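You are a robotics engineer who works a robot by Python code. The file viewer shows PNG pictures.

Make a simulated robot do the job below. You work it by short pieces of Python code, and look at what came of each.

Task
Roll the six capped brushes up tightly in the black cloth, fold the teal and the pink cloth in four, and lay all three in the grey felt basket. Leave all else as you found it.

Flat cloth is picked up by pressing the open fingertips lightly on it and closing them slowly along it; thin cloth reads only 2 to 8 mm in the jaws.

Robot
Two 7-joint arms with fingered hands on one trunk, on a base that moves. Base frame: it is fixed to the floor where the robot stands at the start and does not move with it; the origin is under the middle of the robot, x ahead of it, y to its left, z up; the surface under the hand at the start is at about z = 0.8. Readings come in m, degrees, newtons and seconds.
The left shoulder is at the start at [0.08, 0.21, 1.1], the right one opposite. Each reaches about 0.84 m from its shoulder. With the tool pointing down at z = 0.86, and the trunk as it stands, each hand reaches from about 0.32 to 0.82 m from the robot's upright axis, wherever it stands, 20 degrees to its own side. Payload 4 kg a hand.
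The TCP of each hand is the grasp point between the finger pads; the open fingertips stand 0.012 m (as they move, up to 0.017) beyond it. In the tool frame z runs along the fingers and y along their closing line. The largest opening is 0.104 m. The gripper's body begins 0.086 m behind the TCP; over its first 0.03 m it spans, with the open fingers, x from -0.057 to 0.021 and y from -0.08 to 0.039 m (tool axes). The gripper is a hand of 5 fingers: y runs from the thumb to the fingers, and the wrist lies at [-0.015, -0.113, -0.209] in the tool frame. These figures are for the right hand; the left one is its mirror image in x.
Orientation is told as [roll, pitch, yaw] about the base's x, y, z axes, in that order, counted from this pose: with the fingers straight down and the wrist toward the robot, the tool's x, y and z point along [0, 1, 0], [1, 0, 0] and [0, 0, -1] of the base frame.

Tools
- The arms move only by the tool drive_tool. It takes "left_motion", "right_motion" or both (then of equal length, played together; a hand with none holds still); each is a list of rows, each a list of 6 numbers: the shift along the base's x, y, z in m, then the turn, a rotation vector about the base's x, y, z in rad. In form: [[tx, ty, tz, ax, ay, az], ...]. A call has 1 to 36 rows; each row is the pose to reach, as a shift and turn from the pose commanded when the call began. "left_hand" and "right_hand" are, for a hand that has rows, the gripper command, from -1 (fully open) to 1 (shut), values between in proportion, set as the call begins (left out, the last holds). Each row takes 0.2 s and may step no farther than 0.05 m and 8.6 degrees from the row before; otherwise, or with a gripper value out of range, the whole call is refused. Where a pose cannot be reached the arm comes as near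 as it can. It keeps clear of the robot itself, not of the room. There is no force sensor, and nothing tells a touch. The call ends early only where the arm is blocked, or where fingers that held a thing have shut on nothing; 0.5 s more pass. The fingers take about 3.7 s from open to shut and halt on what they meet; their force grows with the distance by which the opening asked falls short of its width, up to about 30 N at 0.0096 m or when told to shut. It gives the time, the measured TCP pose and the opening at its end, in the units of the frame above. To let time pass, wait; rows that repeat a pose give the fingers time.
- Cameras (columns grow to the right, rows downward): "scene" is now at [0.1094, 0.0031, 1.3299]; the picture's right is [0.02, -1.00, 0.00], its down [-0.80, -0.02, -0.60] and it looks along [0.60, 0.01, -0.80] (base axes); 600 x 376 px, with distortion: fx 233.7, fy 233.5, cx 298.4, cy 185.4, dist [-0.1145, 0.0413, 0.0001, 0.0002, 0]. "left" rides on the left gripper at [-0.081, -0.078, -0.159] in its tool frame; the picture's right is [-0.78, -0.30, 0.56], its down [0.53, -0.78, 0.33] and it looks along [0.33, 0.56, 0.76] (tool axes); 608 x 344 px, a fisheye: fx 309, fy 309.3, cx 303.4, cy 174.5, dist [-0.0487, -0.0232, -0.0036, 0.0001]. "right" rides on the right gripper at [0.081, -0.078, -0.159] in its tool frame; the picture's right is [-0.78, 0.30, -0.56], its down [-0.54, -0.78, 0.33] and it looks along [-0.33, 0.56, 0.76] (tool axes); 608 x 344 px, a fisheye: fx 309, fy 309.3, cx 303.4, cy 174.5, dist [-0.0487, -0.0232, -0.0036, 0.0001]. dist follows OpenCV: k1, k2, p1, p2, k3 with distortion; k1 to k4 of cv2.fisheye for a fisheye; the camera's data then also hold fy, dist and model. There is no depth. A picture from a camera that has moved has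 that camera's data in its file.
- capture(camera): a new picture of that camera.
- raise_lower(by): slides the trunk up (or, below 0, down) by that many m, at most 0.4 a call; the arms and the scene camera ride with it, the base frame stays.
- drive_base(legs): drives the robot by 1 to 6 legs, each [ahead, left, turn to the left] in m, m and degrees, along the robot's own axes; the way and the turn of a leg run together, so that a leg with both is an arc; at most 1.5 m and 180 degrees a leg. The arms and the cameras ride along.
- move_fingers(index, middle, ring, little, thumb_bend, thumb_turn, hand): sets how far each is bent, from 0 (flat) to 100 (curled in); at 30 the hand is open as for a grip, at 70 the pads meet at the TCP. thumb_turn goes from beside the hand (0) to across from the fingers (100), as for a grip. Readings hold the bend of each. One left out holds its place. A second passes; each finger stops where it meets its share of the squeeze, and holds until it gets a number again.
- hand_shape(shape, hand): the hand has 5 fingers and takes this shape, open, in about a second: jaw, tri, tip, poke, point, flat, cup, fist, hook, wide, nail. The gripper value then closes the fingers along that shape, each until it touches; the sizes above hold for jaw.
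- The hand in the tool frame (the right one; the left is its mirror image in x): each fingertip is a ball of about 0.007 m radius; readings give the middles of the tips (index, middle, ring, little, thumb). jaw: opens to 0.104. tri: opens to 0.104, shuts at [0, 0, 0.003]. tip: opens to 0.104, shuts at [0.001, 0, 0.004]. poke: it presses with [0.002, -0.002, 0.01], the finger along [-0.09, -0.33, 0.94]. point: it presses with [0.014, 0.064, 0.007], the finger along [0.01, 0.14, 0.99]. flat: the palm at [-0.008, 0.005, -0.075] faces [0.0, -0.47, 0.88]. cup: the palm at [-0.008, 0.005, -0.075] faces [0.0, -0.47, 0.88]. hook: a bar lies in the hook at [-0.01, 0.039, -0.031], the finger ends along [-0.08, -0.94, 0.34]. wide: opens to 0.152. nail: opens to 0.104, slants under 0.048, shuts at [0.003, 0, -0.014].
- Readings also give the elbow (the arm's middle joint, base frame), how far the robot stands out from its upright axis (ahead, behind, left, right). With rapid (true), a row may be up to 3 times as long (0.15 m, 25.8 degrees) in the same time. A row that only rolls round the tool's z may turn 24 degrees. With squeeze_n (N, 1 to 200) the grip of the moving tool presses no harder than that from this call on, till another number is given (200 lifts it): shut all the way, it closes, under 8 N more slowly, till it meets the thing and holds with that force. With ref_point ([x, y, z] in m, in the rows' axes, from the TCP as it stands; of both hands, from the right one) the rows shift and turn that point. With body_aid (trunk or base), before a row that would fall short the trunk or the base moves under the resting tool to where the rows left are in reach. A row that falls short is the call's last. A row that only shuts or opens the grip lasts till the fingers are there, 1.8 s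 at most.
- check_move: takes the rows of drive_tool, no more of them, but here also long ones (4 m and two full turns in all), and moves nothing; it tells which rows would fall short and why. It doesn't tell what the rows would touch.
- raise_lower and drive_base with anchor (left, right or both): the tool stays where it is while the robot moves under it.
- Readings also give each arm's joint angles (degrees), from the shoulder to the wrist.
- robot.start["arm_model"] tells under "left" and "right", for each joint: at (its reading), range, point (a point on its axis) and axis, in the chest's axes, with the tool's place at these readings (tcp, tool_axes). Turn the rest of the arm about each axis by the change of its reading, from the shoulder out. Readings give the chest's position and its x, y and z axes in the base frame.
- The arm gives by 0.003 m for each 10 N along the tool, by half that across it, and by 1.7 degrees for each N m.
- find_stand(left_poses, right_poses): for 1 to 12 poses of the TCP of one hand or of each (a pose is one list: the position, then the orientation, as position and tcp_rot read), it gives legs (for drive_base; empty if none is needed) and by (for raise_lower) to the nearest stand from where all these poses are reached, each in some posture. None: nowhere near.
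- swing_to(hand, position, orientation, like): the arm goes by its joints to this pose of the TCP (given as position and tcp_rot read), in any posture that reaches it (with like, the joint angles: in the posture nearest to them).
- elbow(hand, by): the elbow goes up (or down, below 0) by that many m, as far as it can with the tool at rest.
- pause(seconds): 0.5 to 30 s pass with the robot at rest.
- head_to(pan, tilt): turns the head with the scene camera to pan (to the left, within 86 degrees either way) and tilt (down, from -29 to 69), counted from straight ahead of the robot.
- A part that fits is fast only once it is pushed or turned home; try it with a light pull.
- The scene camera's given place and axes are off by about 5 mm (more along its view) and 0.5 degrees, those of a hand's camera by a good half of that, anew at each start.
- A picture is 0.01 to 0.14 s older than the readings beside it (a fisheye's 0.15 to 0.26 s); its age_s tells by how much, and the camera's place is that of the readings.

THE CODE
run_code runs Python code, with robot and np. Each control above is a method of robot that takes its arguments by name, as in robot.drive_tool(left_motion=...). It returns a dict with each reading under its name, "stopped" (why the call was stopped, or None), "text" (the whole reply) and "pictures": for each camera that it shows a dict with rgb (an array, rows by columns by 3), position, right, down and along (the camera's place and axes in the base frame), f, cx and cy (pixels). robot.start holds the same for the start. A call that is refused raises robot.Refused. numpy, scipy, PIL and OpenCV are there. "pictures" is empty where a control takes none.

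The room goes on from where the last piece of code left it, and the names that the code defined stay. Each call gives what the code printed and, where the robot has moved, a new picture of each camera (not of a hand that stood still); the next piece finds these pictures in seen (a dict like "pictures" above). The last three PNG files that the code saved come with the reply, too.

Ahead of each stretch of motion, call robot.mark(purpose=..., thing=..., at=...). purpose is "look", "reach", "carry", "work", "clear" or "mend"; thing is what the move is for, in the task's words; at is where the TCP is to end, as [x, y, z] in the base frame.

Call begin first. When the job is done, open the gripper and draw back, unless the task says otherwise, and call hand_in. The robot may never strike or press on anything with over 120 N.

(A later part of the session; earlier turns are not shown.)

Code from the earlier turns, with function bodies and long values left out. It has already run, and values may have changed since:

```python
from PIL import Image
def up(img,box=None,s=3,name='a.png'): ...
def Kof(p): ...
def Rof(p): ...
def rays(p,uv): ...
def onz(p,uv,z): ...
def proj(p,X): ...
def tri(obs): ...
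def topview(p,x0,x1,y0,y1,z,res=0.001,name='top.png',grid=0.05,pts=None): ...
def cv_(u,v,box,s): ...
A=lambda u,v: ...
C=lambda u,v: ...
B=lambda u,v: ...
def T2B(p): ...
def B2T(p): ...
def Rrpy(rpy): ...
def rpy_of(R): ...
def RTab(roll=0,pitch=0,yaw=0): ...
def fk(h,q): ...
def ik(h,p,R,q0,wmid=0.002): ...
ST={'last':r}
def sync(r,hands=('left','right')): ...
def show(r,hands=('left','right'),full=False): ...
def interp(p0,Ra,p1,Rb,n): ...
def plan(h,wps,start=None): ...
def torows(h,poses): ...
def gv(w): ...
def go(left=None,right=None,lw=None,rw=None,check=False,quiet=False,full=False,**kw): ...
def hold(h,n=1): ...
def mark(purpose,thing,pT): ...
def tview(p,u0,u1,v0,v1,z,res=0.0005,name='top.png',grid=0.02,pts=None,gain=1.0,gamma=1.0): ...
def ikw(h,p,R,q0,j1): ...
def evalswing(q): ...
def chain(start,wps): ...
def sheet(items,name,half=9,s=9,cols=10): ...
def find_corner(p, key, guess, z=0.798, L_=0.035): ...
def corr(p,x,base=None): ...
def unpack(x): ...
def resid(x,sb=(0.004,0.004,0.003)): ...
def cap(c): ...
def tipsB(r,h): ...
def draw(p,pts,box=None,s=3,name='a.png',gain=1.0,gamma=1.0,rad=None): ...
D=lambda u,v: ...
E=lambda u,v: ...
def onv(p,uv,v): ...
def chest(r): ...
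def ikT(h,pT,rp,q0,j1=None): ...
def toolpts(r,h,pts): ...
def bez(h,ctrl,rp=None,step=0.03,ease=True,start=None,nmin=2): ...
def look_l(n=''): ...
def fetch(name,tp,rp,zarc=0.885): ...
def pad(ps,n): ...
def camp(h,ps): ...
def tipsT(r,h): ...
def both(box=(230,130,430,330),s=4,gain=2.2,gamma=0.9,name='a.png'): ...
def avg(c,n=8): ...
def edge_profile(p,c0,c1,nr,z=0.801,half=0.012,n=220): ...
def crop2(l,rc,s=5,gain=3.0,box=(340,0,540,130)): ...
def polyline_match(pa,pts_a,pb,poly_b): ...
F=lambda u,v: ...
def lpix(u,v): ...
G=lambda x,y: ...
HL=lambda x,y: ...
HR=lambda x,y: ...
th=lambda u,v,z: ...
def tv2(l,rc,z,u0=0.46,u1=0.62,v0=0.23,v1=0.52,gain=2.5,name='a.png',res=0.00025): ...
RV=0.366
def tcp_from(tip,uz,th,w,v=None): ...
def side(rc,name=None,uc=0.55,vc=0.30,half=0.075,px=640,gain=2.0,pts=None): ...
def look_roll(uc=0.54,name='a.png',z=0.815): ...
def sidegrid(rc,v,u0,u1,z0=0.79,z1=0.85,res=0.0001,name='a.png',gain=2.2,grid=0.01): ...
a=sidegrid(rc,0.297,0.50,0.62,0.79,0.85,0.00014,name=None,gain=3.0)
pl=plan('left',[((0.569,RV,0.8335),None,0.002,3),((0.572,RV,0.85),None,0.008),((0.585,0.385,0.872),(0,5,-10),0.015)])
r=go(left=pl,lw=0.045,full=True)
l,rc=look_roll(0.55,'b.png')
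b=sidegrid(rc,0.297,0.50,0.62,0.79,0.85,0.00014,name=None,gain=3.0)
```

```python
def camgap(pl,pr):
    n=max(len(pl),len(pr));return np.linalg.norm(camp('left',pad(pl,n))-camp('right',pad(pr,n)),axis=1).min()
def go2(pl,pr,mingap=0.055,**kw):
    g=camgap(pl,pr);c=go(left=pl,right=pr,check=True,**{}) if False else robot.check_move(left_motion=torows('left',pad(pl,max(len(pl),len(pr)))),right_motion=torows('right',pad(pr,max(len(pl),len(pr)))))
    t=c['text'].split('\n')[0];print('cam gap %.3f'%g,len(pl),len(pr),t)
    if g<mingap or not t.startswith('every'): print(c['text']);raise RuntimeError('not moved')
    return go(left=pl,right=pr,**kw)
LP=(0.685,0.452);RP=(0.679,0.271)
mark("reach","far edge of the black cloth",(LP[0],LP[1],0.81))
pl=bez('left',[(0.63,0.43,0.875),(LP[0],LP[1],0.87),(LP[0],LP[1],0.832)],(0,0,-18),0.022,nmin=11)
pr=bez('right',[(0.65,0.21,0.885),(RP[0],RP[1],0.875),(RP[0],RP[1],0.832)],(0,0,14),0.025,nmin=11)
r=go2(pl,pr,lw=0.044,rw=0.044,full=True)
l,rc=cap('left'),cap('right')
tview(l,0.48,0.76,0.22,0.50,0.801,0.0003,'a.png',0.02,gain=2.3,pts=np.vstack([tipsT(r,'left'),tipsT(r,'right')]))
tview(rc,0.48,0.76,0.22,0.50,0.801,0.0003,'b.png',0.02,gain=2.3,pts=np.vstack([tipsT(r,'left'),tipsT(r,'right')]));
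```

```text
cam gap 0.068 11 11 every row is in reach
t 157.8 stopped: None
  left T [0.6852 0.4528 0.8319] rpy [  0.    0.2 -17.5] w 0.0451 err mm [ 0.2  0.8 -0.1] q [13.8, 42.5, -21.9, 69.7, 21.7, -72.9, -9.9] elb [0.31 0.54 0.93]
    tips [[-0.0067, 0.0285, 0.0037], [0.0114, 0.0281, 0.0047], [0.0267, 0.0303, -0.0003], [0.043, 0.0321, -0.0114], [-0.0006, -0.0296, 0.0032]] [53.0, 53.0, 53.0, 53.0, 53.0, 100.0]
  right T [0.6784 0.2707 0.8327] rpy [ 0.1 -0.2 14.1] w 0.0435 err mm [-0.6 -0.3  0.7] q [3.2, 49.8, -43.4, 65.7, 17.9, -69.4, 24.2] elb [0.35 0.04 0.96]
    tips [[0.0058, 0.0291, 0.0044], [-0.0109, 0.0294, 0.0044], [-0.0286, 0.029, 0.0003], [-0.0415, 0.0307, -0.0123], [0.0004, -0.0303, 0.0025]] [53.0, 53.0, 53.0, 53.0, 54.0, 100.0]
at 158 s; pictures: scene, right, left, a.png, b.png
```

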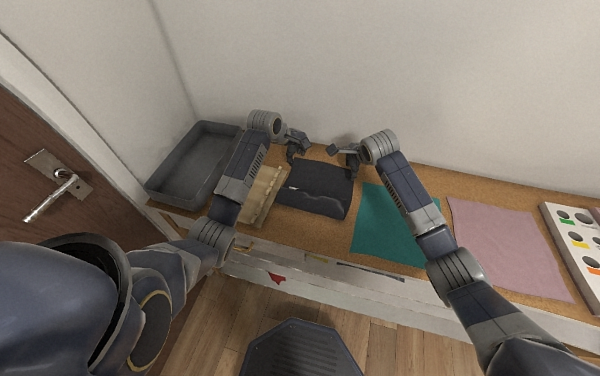

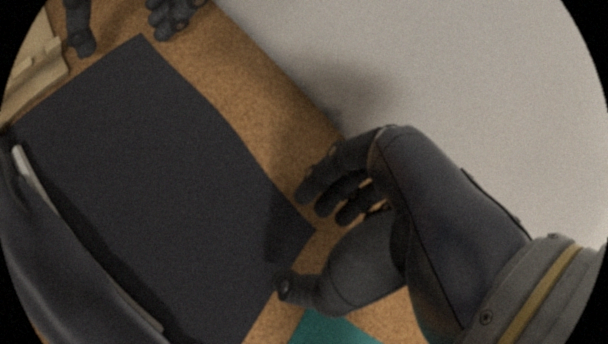

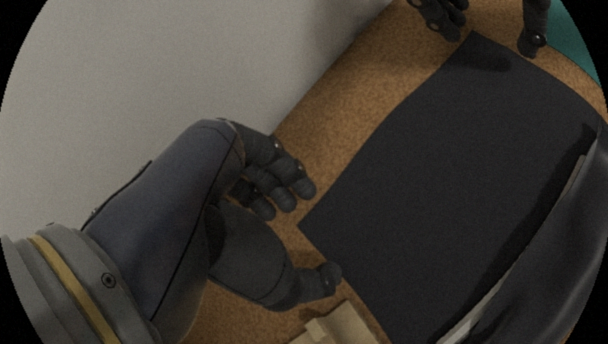

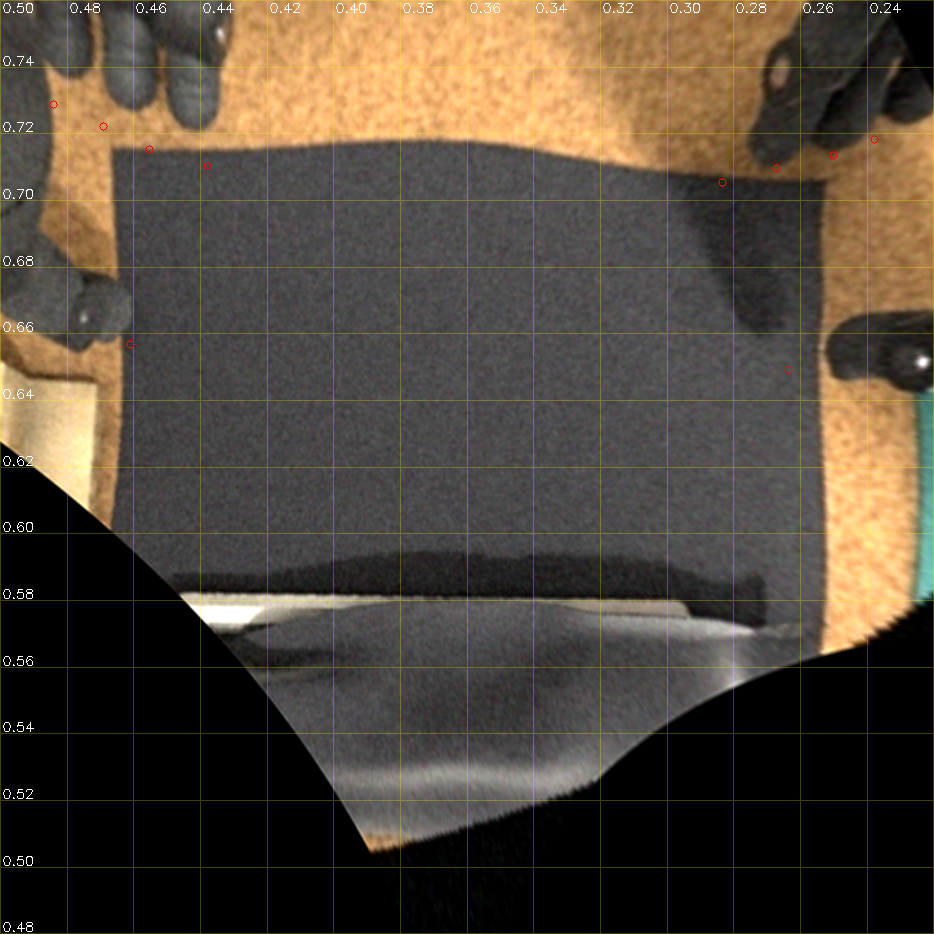

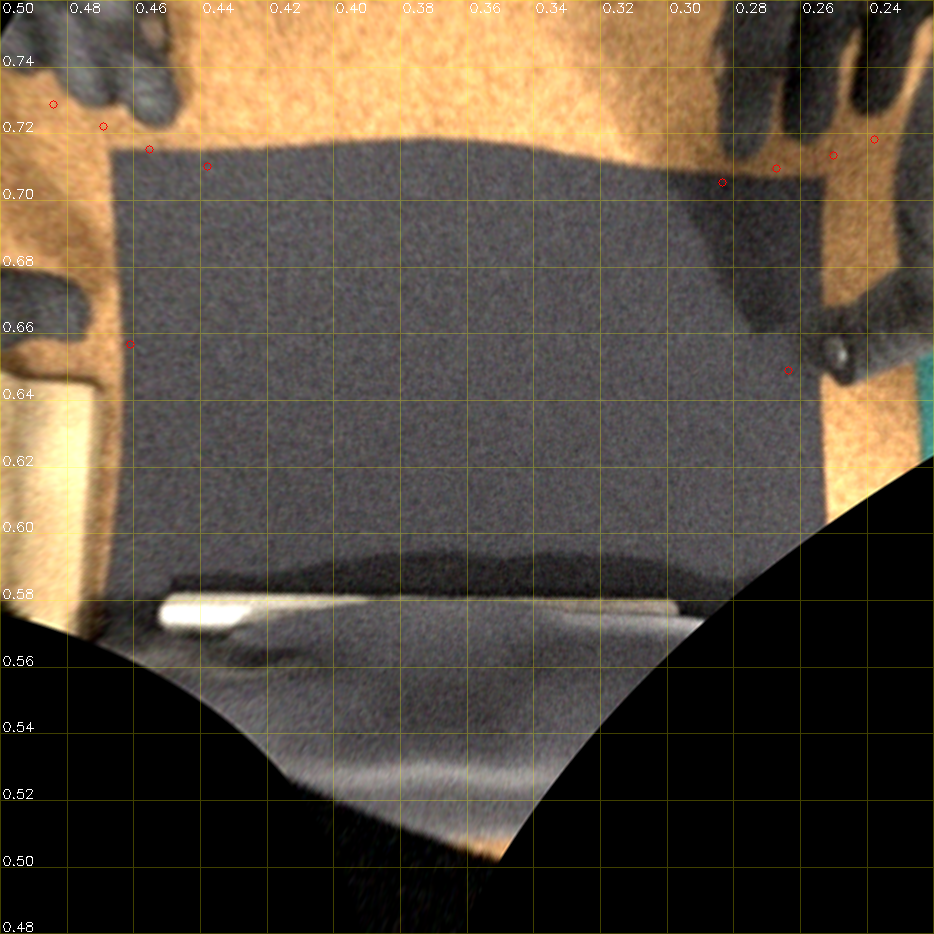

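```python
LP=(0.681,0.4435);RP=(0.6735,0.2735)
ZL,ZR=0.8094,0.8098
pl=plan('left',[((*LP,0.816),(0,0,-19),0.008),((*LP,ZL),None,0.0035)]);pr=plan('right',[((*RP,0.816),(0,0,15),0.008),((*RP,ZR),None,0.0035)])
r=go2(pl,pr,full=True)
print(tipsT(r,'left'));print(tipsT(r,'right'))
eL=r['left_position'][2]-ZL;eR=r['right_position'][2]-ZR
if 0.0008<eL<0.004 and 0.0012<eR<0.0045:
    r=go(left=hold('left',4),right=hold('right',4),lw=0.018,rw=0.018,squeeze_n=20,full=True)
l,rc=cap('left'),cap('right')
Image.fromarray(np.hstack([draw(l,None,(380,0,560,130),5,None,3.0),draw(rc,None,(48,0,228,130),5,None,3.0)])).save('a.png')
```

```text
cam gap 0.061 5 5 every row is in reach
t 159.4 stopped: None
  left T [0.6811 0.4438 0.8104] rpy [  0.1   0.1 -18.9] w 0.0452 err mm [0.1 0.3 1. ] q [13.2, 40.2, -22.4, 68.7, 21.7, -69.7, -11.2] elb [0.3  0.54 0.92]
    tips [[-0.0067, 0.0285, 0.0037], [0.0114, 0.0281, 0.0047], [0.0267, 0.0303, -0.0003], [0.043, 0.0321, -0.0114], [-0.0006, -0.0296, 0.0032]] [53.0, 53.0, 53.0, 53.0, 52.0, 100.0]
  right T [0.6727 0.2729 0.8124] rpy [ 0.  -0.1 15.2] w 0.0439 err mm [-0.8 -0.6  2.6] q [3.9, 48.0, -45.4, 64.9, 18.0, -66.6, 24.2] elb [0.34 0.04 0.95]
    tips [[0.0058, 0.0291, 0.0044], [-0.0109, 0.0294, 0.0044], [-0.0286, 0.029, 0.0003], [-0.0415, 0.0307, -0.0123], [0.0004, -0.0303, 0.0025]] [53.0, 53.0, 53.0, 53.0, 53.0, 100.0]
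[[0.7059 0.4282 0.8066]
 [0.7113 0.4455 0.8057]
 [0.7184 0.4592 0.8107]
 [0.7254 0.474  0.8218]
 [0.6529 0.4528 0.8073]]
[[0.6993 0.2862 0.8081]
 [0.704  0.2701 0.8081]
 [0.7082 0.2529 0.8122]
 [0.7132 0.2409 0.8248]
 [0.6434 0.2654 0.8098]]
t 160.6 stopped: stopped in row 3 (left hand): the held thing left the tool; the commanded pose is now the measured one
  left T [0.6809 0.444  0.8098] rpy [  0.1   0.1 -18.9] w 0.0149 err mm [-0.1  0.5  0.4] q [13.2, 40.1, -22.5, 68.8, 21.7, -69.7, -11.2] elb [0.3  0.54 0.92]
    tips [[-0.0055, 0.0117, 0.0032], [0.0106, 0.0133, 0.0036], [0.027, 0.0119, 0.0004], [0.0421, 0.0141, -0.0122], [-0.0006, -0.0061, 0.0001]] [68.0, 66.0, 67.0, 66.0, 66.0, 100.0]
  right T [0.6726 0.2734 0.8104] rpy [ 0.  -0.1 15.2] w 0.0158 err mm [-0.9 -0.1  0.6] q [3.8, 47.9, -45.5, 64.9, 17.9, -66.4, 24.3] elb [0.34 0.04 0.95]
    tips [[0.0053, 0.0087, 0.0014], [-0.0122, 0.0104, 0.0006], [-0.0281, 0.0113, 0.0], [-0.0429, 0.0144, -0.0118], [0.0017, 0.0012, -0.003]] [71.0, 69.0, 67.0, 67.0, 65.0, 100.0]
at 161 s; pictures: scene, right, left, a.png
```

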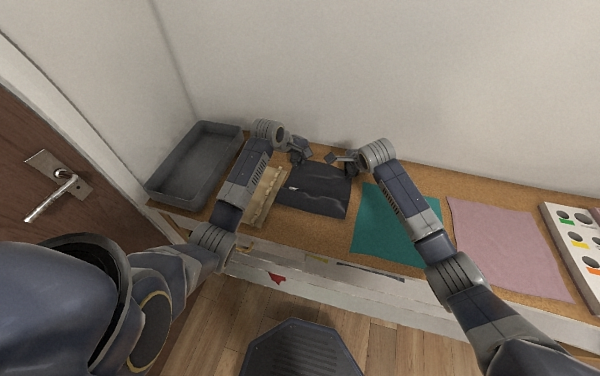

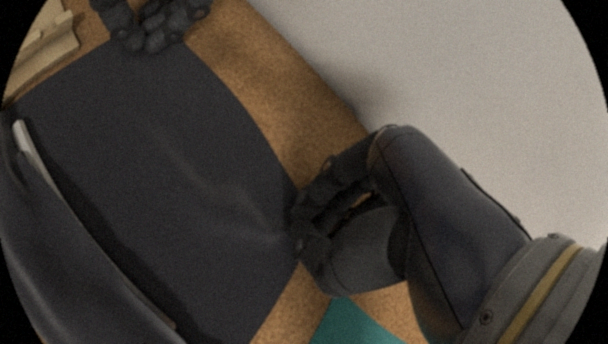

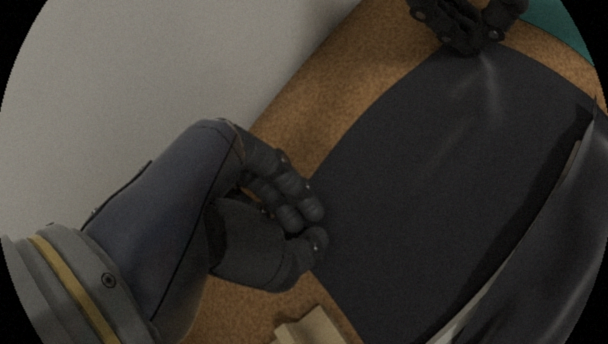

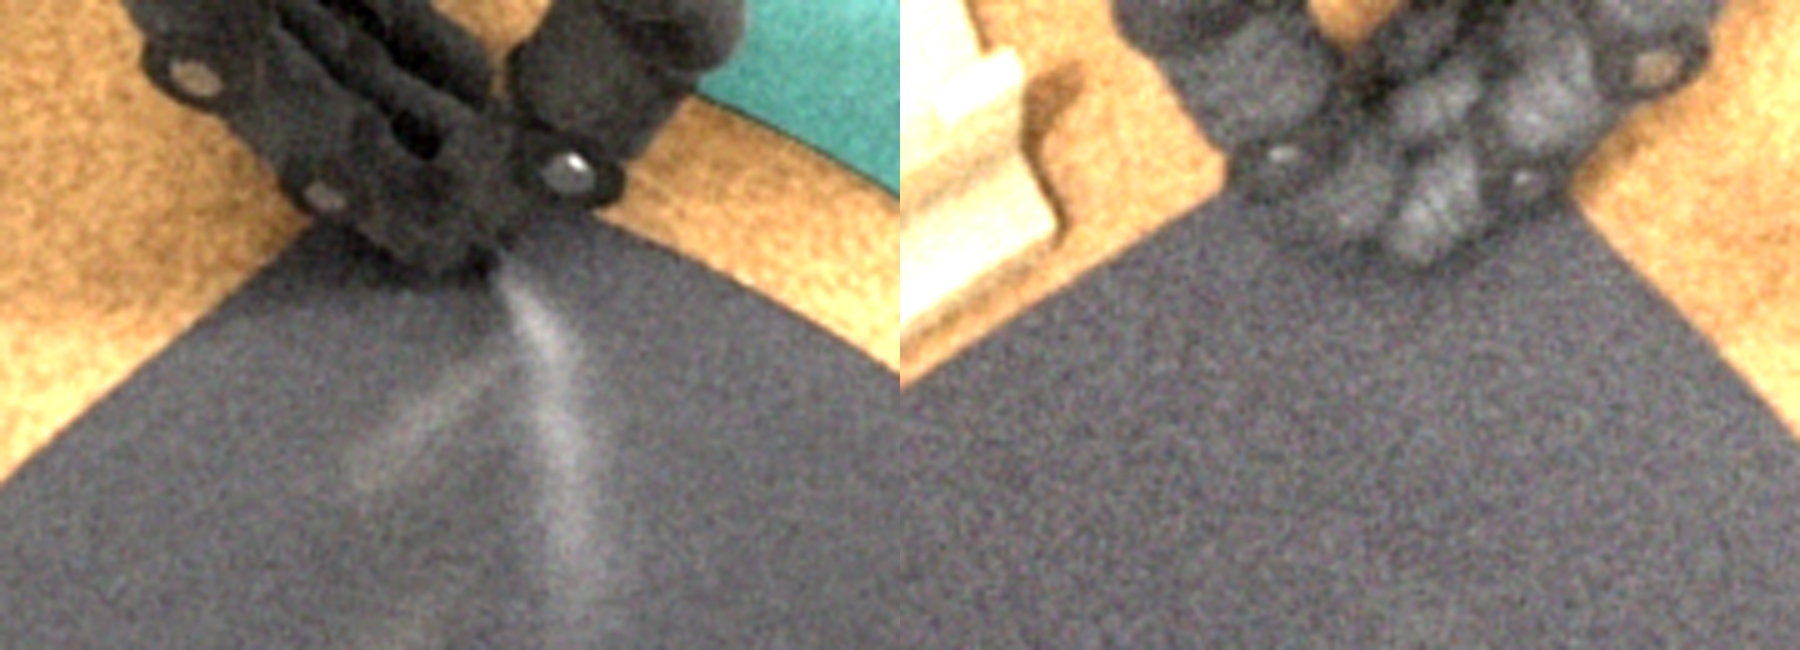

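```python
r=ST['last']
tview(l,0.60,0.76,0.22,0.50,0.801,0.0002,'a.png',0.01,gain=3,pts=np.vstack([tipsT(r,'left'),tipsT(r,'right')]))
tview(rc,0.60,0.76,0.22,0.50,0.801,0.0002,'b.png',0.01,gain=3,pts=np.vstack([tipsT(r,'left'),tipsT(r,'right')]));
```

```text
at 161 s; pictures: a.png, b.png
```

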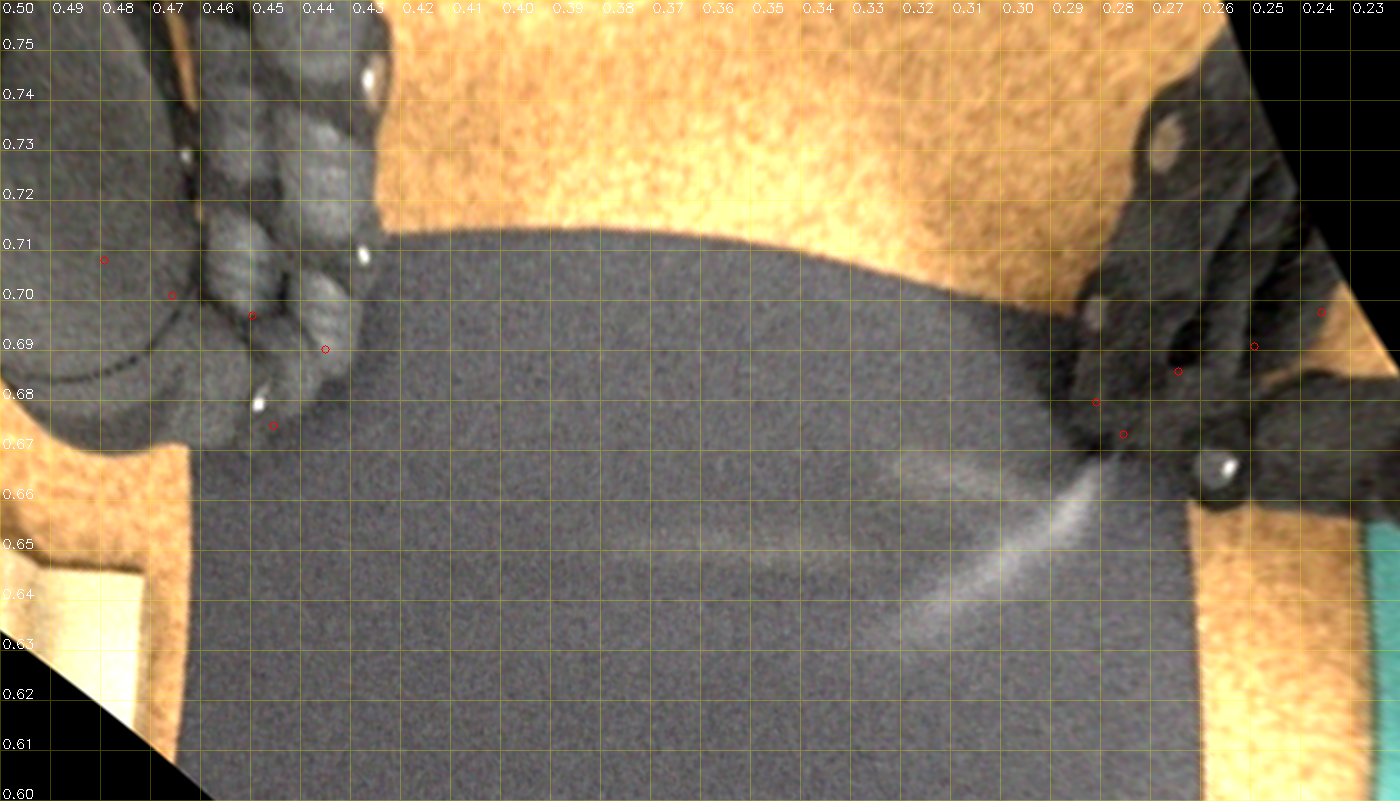

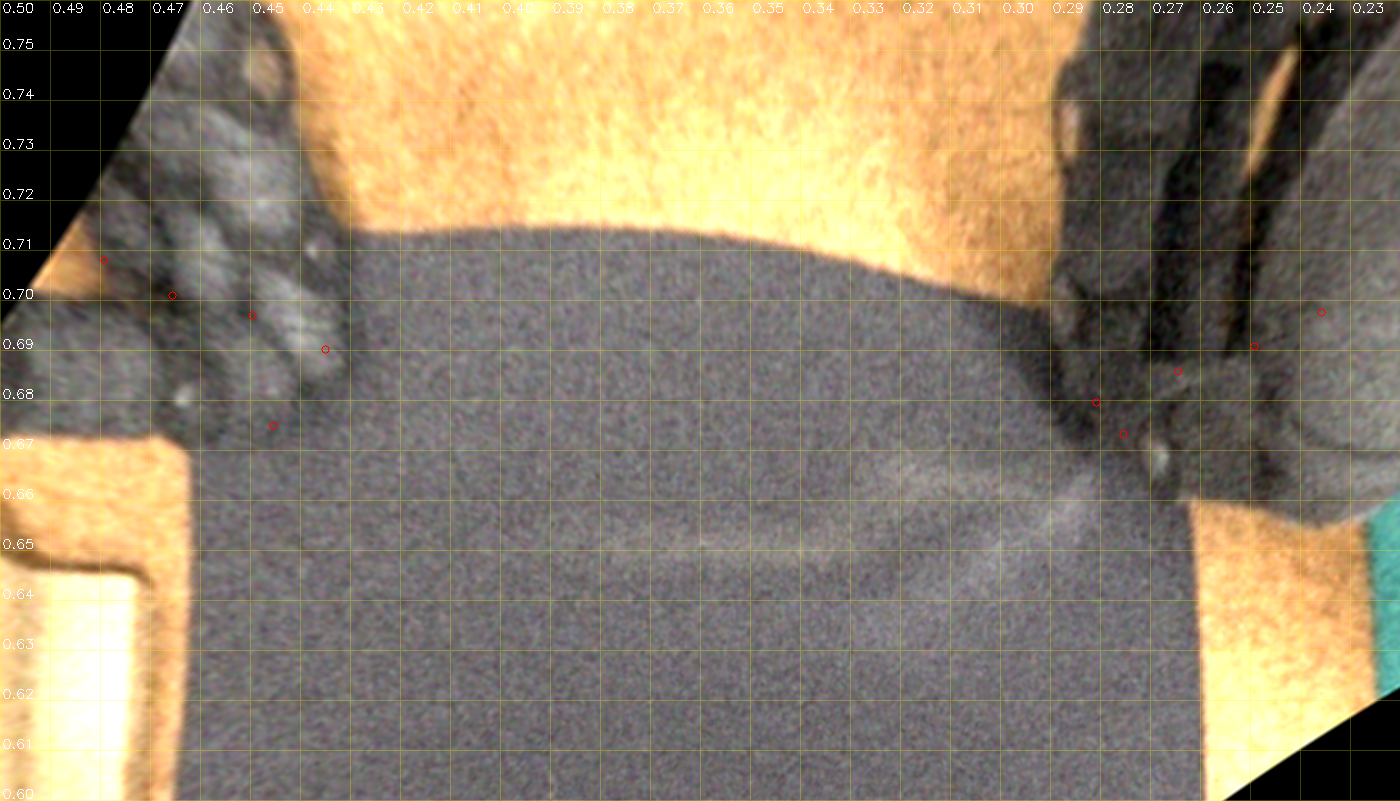

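```python
show(ST['last'])
print(ST['last']['text'])
```

```text
t 160.6 stopped: stopped in row 3 (left hand): the held thing left the tool; the commanded pose is now the measured one
  left T [0.6809 0.444  0.8098] rpy [  0.1   0.1 -18.9] w 0.0149 err mm [0. 0. 0.] q [13.2, 40.1, -22.5, 68.8, 21.7, -69.7, -11.2] elb [0.3  0.54 0.92]
  right T [0.6726 0.2734 0.8104] rpy [ 0.  -0.1 15.2] w 0.0158 err mm [0. 0. 0.] q [3.8, 47.9, -45.5, 64.9, 17.9, -66.4, 24.3] elb [0.34 0.04 0.95]
time_s: 160.6
left_position: [0.7306, 0.3564, 0.8098]
left_tcp_rot: [0.1, 0.1, -26.0]
left_grip_width: 0.0149
left_shape: jaw
left_bend: [68.0, 66.0, 67.0, 66.0, 66.0, 100.0]
left_fingertips: [[-0.0055, 0.0117, 0.0032], [0.0106, 0.0133, 0.0036], [0.027, 0.0119, 0.0004], [0.0421, 0.0141, -0.0122], [-0.0006, -0.0061, 0.0001]]
left_joint angles: [13.2, 40.1, -22.5, 68.8, 21.7, -69.7, -11.2]
left_elbow: [0.361, 0.498, 0.919]
right_position: [0.7012, 0.1882, 0.8104]
right_tcp_rot: [0.0, -0.1, 8.1]
right_grip_width: 0.0158
right_shape: jaw
right_bend: [71.0, 69.0, 67.0, 67.0, 65.0, 100.0]
right_fingertips: [[0.0053, 0.0087, 0.0014], [-0.0122, 0.0104, 0.0006], [-0.0281, 0.0113, 0.0], [-0.0429, 0.0144, -0.0118], [0.0017, 0.0012, -0.003]]
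right_joint angles: [3.8, 47.9, -45.5, 64.9, 17.9, -66.4, 24.3]
right_elbow: [0.342, 0.0, 0.949]
left joints allow a turn about the tool's z of: [70.0, -110.0]
right joints allow a turn about the tool's z of: [80.0, -80.0]
trunk travel left (down, up): [-0.535, 0.305]
robot x, y, heading: [0.0836, 0.2717, -6.7]
stands out: [0.7, 0.27, 0.32, 0.31]
chest position: [0.0833, 0.2703, 1.1601]
chest axes: [[0.9933, -0.1153, -0.0029], [0.1153, 0.9933, -0.0004], [0.0029, 0.0, 1.0]]
head pan, tilt: [15.0, 52.1]
stopped in row 3 (left hand): the held thing left the tool; the commanded pose is now the measured one
at 161 s; pictures: none, as the robot has not moved
```

```python
s=cap('scene');l=cap('left');rc=cap('right')
draw(s,None,None,2,'s.png',1.2)
Image.fromarray(np.vstack([draw(l,None,None,2,None,2.0,0.9),draw(rc,None,None,2,None,2.0,0.9)])).save('b.png')
both()
```

```text
at 161 s; pictures: s.png, b.png, a.png
```

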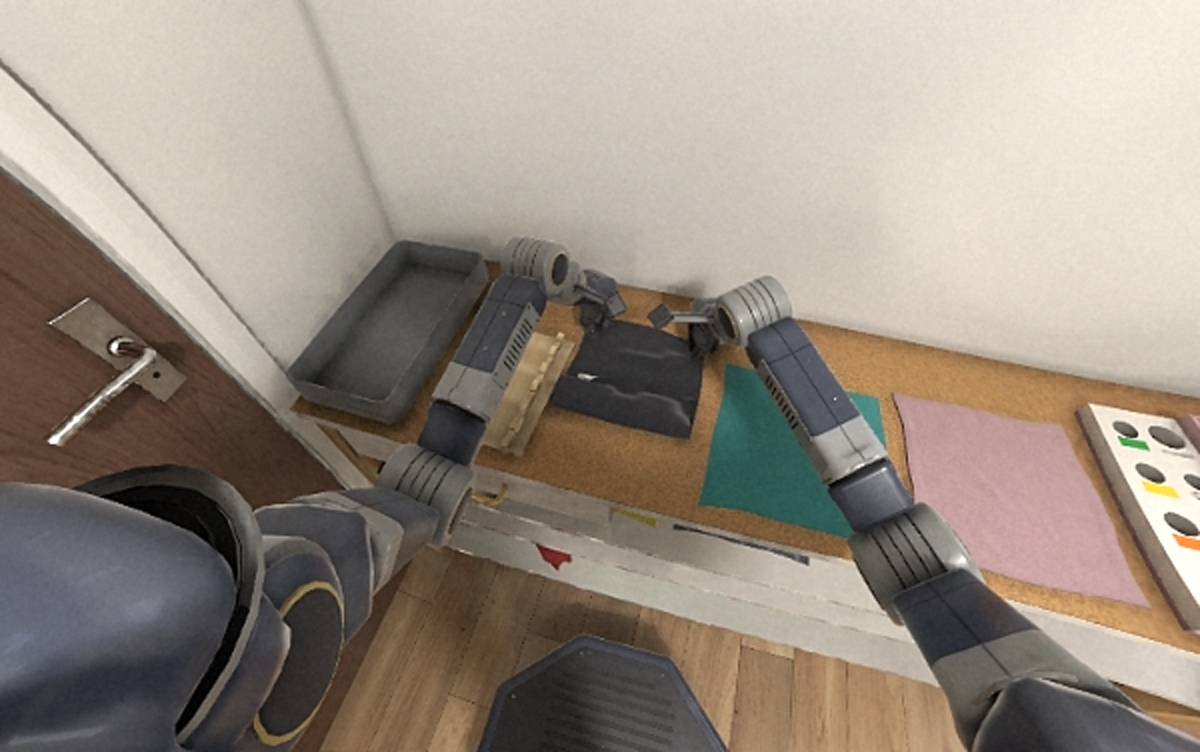

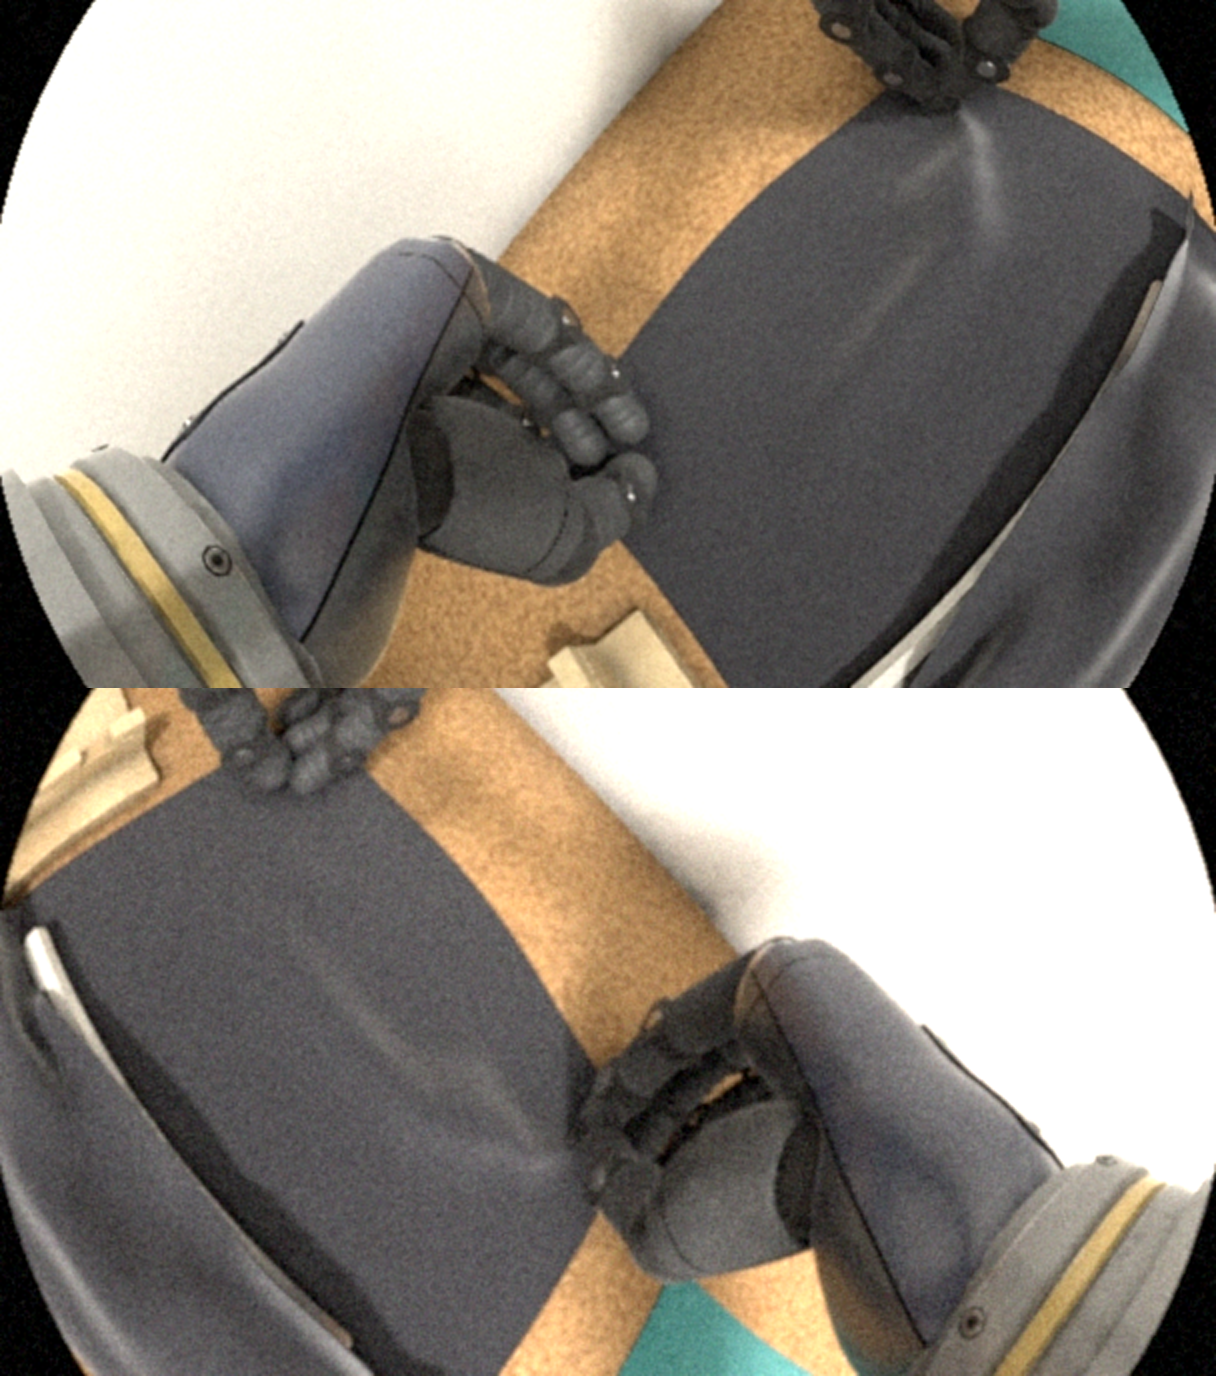

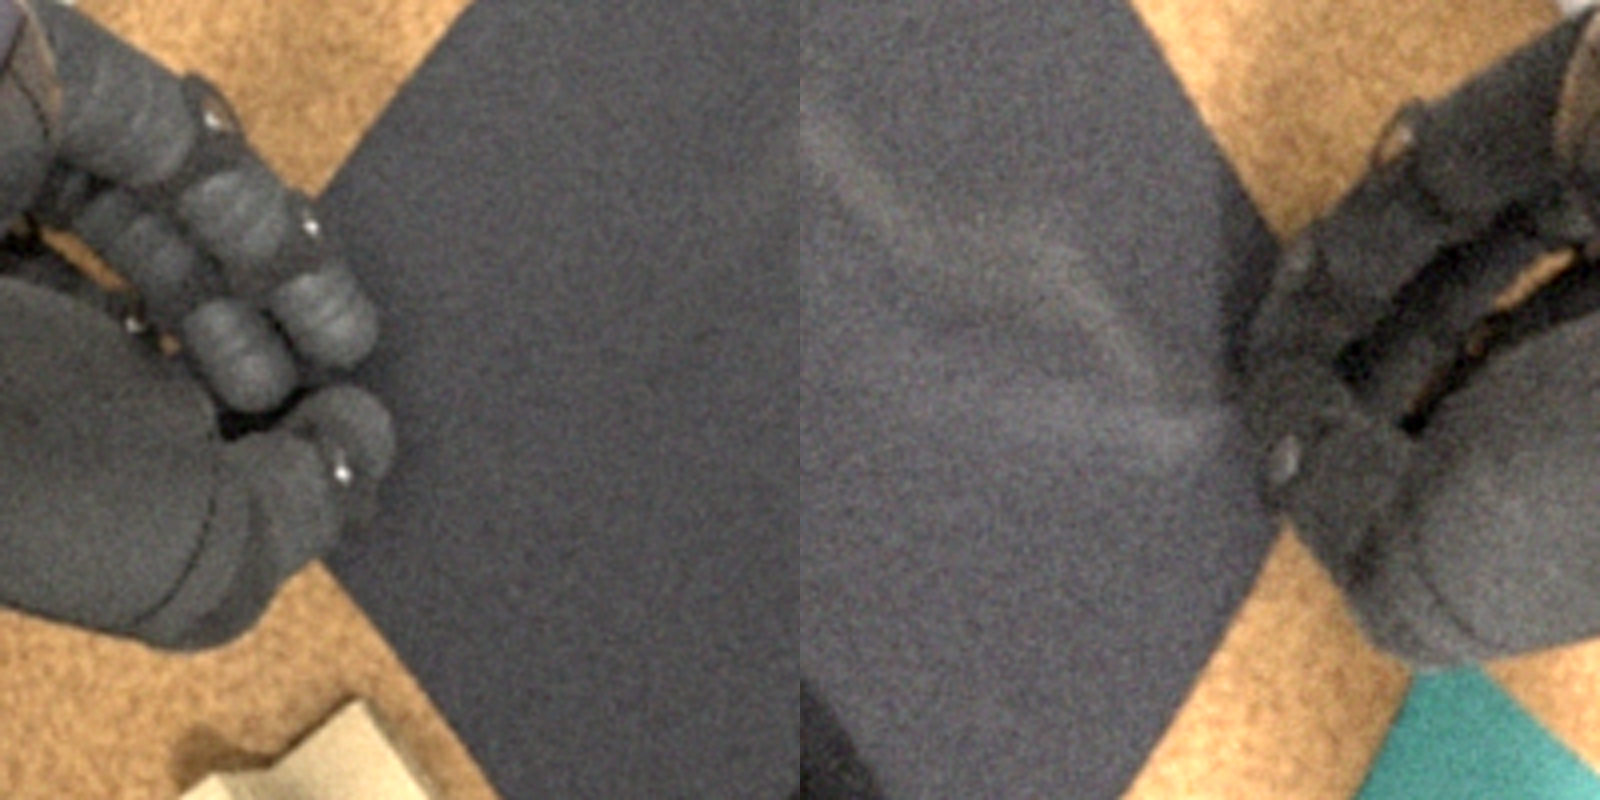

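```python
mark('mend','black cloth, far-left corner',(0.677,0.444,0.8076))
pl=plan('left',[((0.677,0.444,0.8145),(0,0,-19),0.01)]);pl=pl+[pl[-1]]*4
pl+=plan('left',[((0.677,0.444,0.8076),(0,0,-19),0.004)],start=pl[-1])
r=go(left=pl,right=hold('right',1),lw=0.046,rw=0.0,full=True,squeeze_n=20)
l,rc=both()
```

```text
t 162.7 stopped: None
  left T [0.6772 0.4439 0.8105] rpy [  0.1   0.  -18.9] w 0.0463 err mm [ 0.2 -0.1  2.9] q [13.4, 39.5, -22.5, 69.7, 21.5, -70.1, -11.1] elb [0.29 0.54 0.92]
    tips [[-0.0052, 0.031, 0.0039], [0.0114, 0.0309, 0.0039], [0.0285, 0.0298, -0.0002], [0.0427, 0.0316, -0.0126], [-0.0006, -0.0315, 0.0029]] [52.0, 53.0, 52.0, 52.0, 52.0, 100.0]
  right T [0.6726 0.2737 0.8118] rpy [ 0.  -0.2 15.2] w 0.0016 err mm [0.1 0.3 1.4] q [3.8, 48.0, -45.4, 64.8, 17.9, -66.3, 24.2] elb [0.34 0.04 0.95]
    tips [[0.0075, 0.0055, 0.0028], [-0.0123, 0.0068, 0.0027], [-0.0274, 0.0033, 0.0006], [-0.0415, 0.0041, -0.0124], [-0.001, 0.0014, -0.0011]] [71.0, 70.0, 71.0, 71.0, 72.0, 100.0]
at 163 s; pictures: scene, right, left, a.png
```

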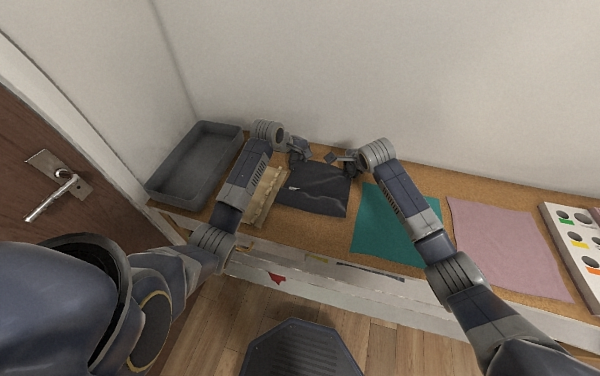

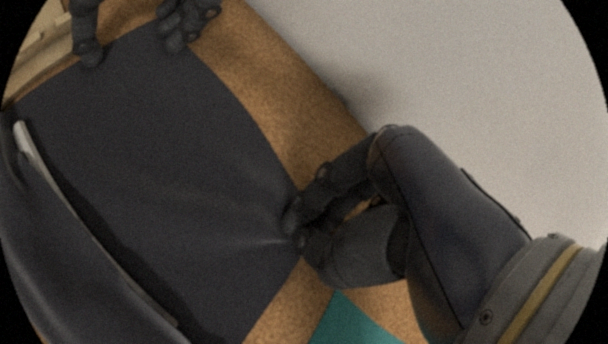

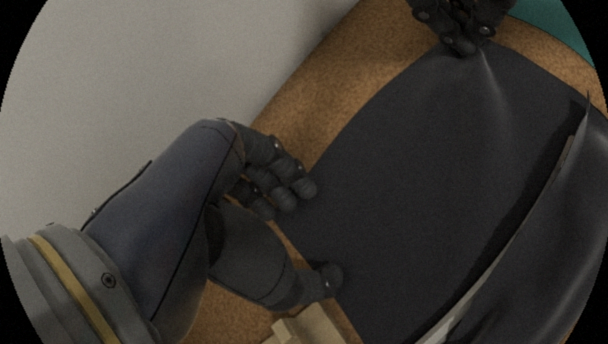

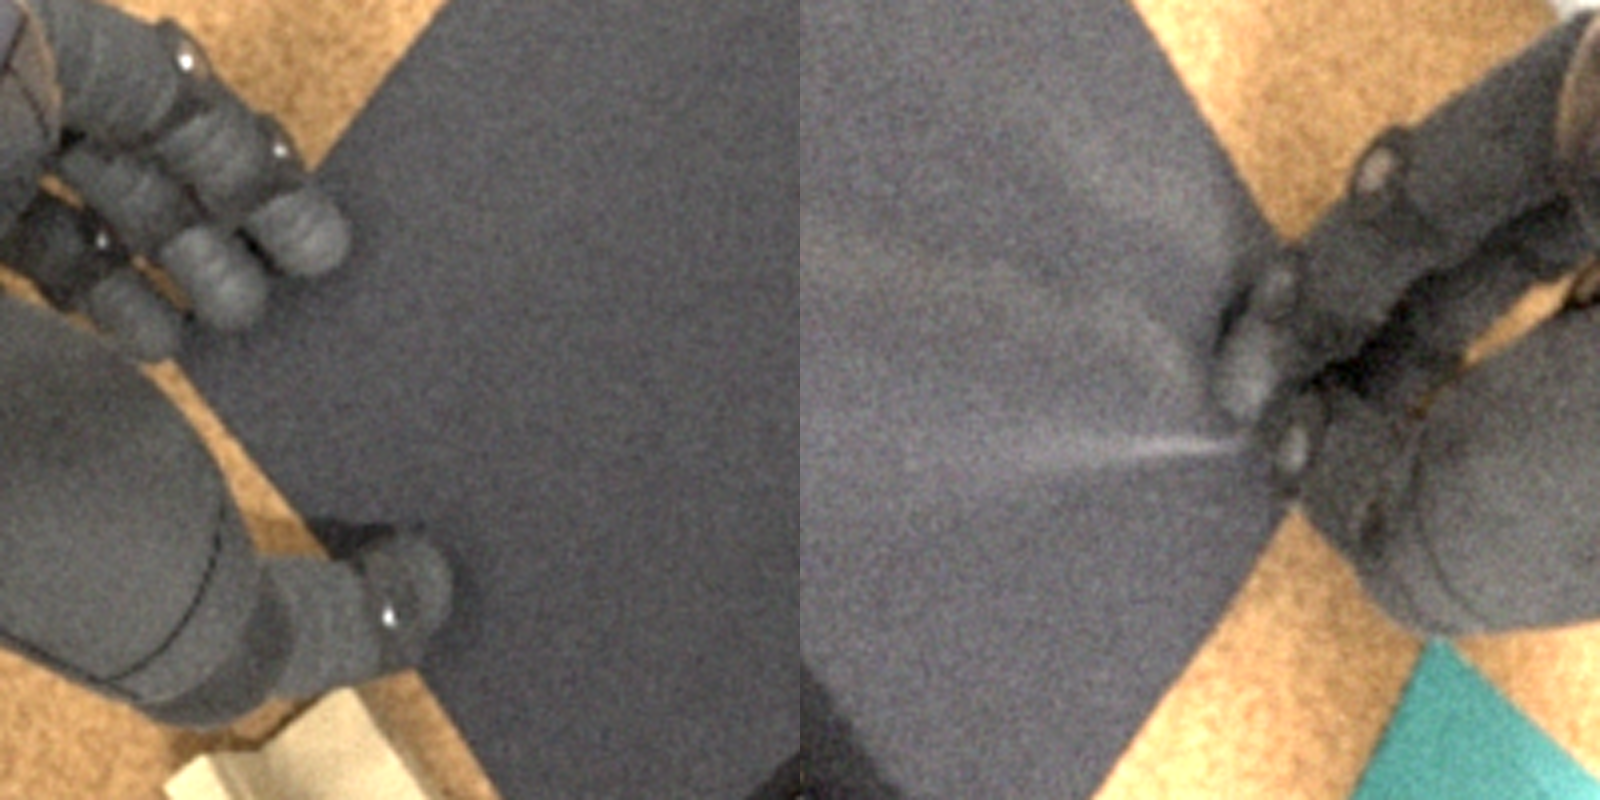

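```python
r=go(left=hold('left',9),lw=0.0,full=True,squeeze_n=20)
l,rc=both()
```

```text
t 166.4 stopped: None
  left T [0.6773 0.4426 0.8102] rpy [  0.1  -0.1 -19. ] w 0.0 err mm [ 0.3 -1.4  2.6] q [13.4, 39.4, -22.5, 69.8, 21.5, -69.9, -11.1] elb [0.29 0.54 0.92]
    tips [[-0.0049, -0.0017, 0.0025], [0.012, -0.0026, 0.0019], [0.0277, -0.0001, 0.0005], [0.0427, 0.0019, -0.0129], [0.0008, -0.008, 0.0008]] [72.0, 72.0, 72.0, 72.0, 66.0, 100.0]
at 166 s; pictures: scene, left, a.png
```

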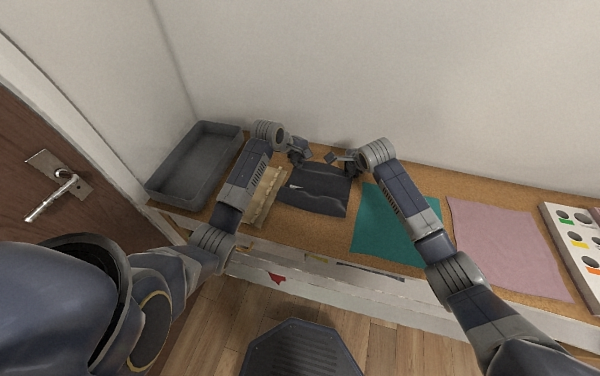

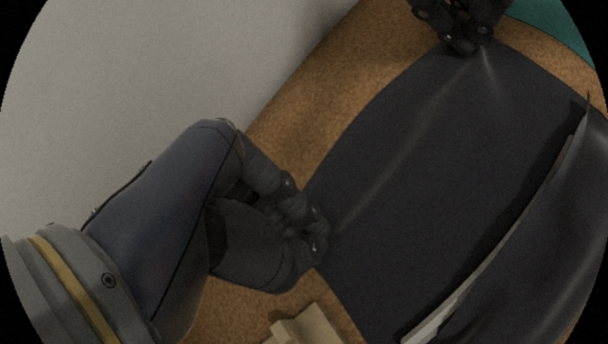

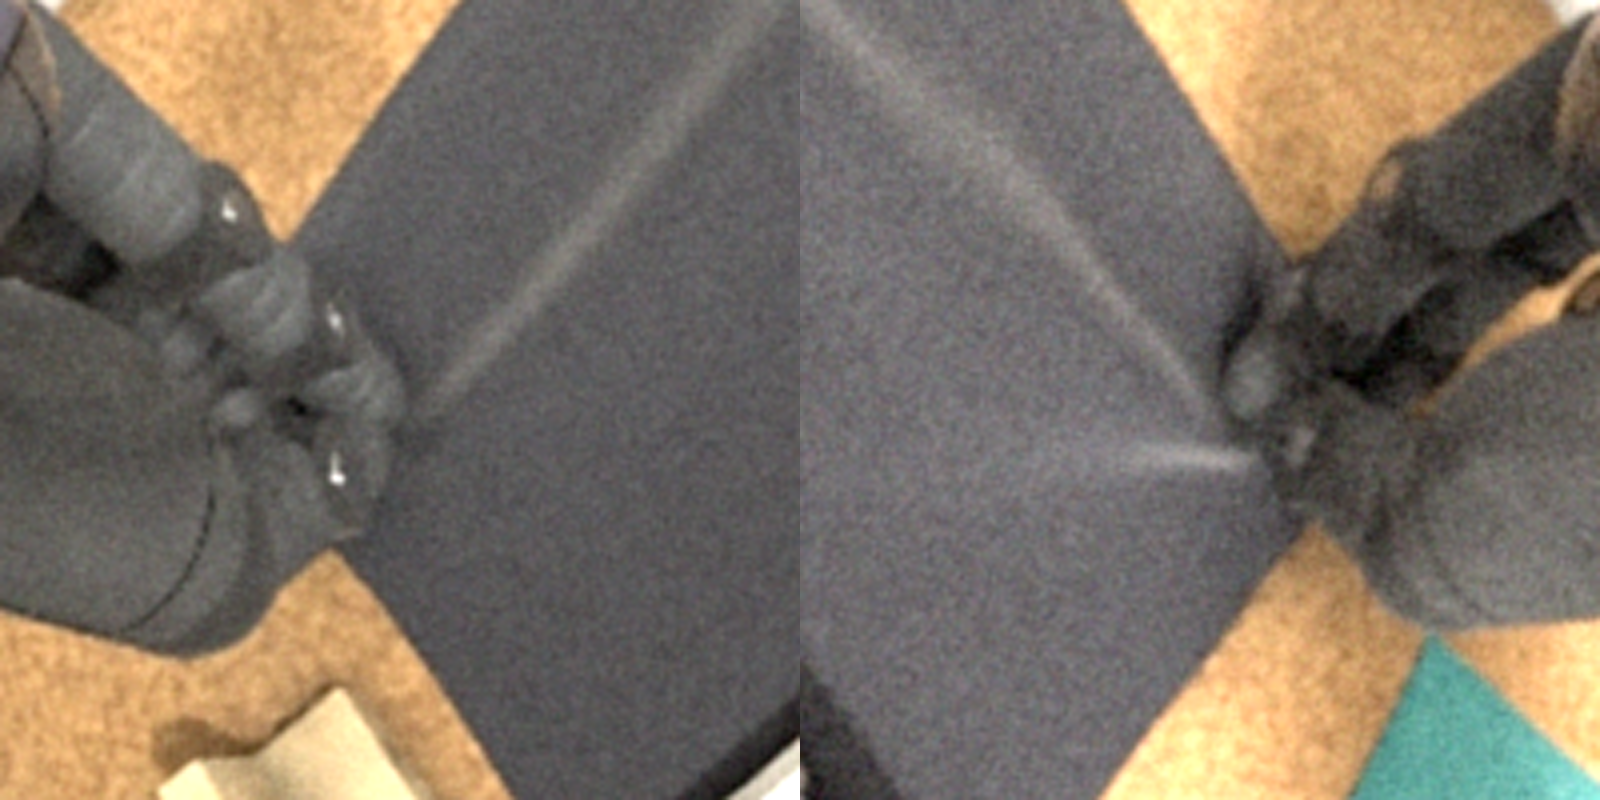

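```python
mark('work','black cloth, tail lifted over the brushes',(0.664,0.440,0.84))
pl=plan('left',[((0.676,0.443,0.818),None,0.008),((0.667,0.441,0.838),None,0.012)])
pr=plan('right',[((0.671,0.2745,0.819),None,0.008,2),((0.662,0.277,0.839),None,0.012)])
r=go2(pl,pr,full=True)
l,rc=both()
Image.fromarray(np.vstack([draw(l,None,None,2,None,2.0,0.9),draw(rc,None,None,2,None,2.0,0.9)])).save('b.png')
```

```text
cam gap 0.055 4 4 every row is in reach
t 167.6 stopped: None
  left T [0.6667 0.4409 0.8386] rpy [  0.1   0.  -18.9] w 0.0 err mm [-0.3 -0.1  0.6] q [13.6, 39.9, -22.3, 75.3, 21.1, -75.6, -9.3] elb [0.29 0.54 0.92]
    tips [[-0.0056, -0.0007, 0.0031], [0.012, -0.0026, 0.0019], [0.0277, -0.0001, 0.0005], [0.0427, 0.0019, -0.0129], [0.0008, -0.008, 0.0008]] [71.0, 73.0, 72.0, 72.0, 66.0, 100.0]
  right T [0.6621 0.277  0.839 ] rpy [ 0.  -0.1 15.1] w 0.0 err mm [ 0.1 -0.   0. ] q [4.0, 48.7, -44.9, 69.9, 17.9, -71.9, 25.2] elb [0.34 0.04 0.95]
    tips [[0.0053, 0.0065, 0.0028], [-0.012, 0.0058, 0.0042], [-0.0277, 0.0013, 0.0012], [-0.0421, 0.0029, -0.0125], [-0.0022, 0.0014, -0.0006]] [71.0, 70.0, 71.0, 72.0, 74.0, 100.0]
at 168 s; pictures: scene, right, left, a.png, b.png
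```

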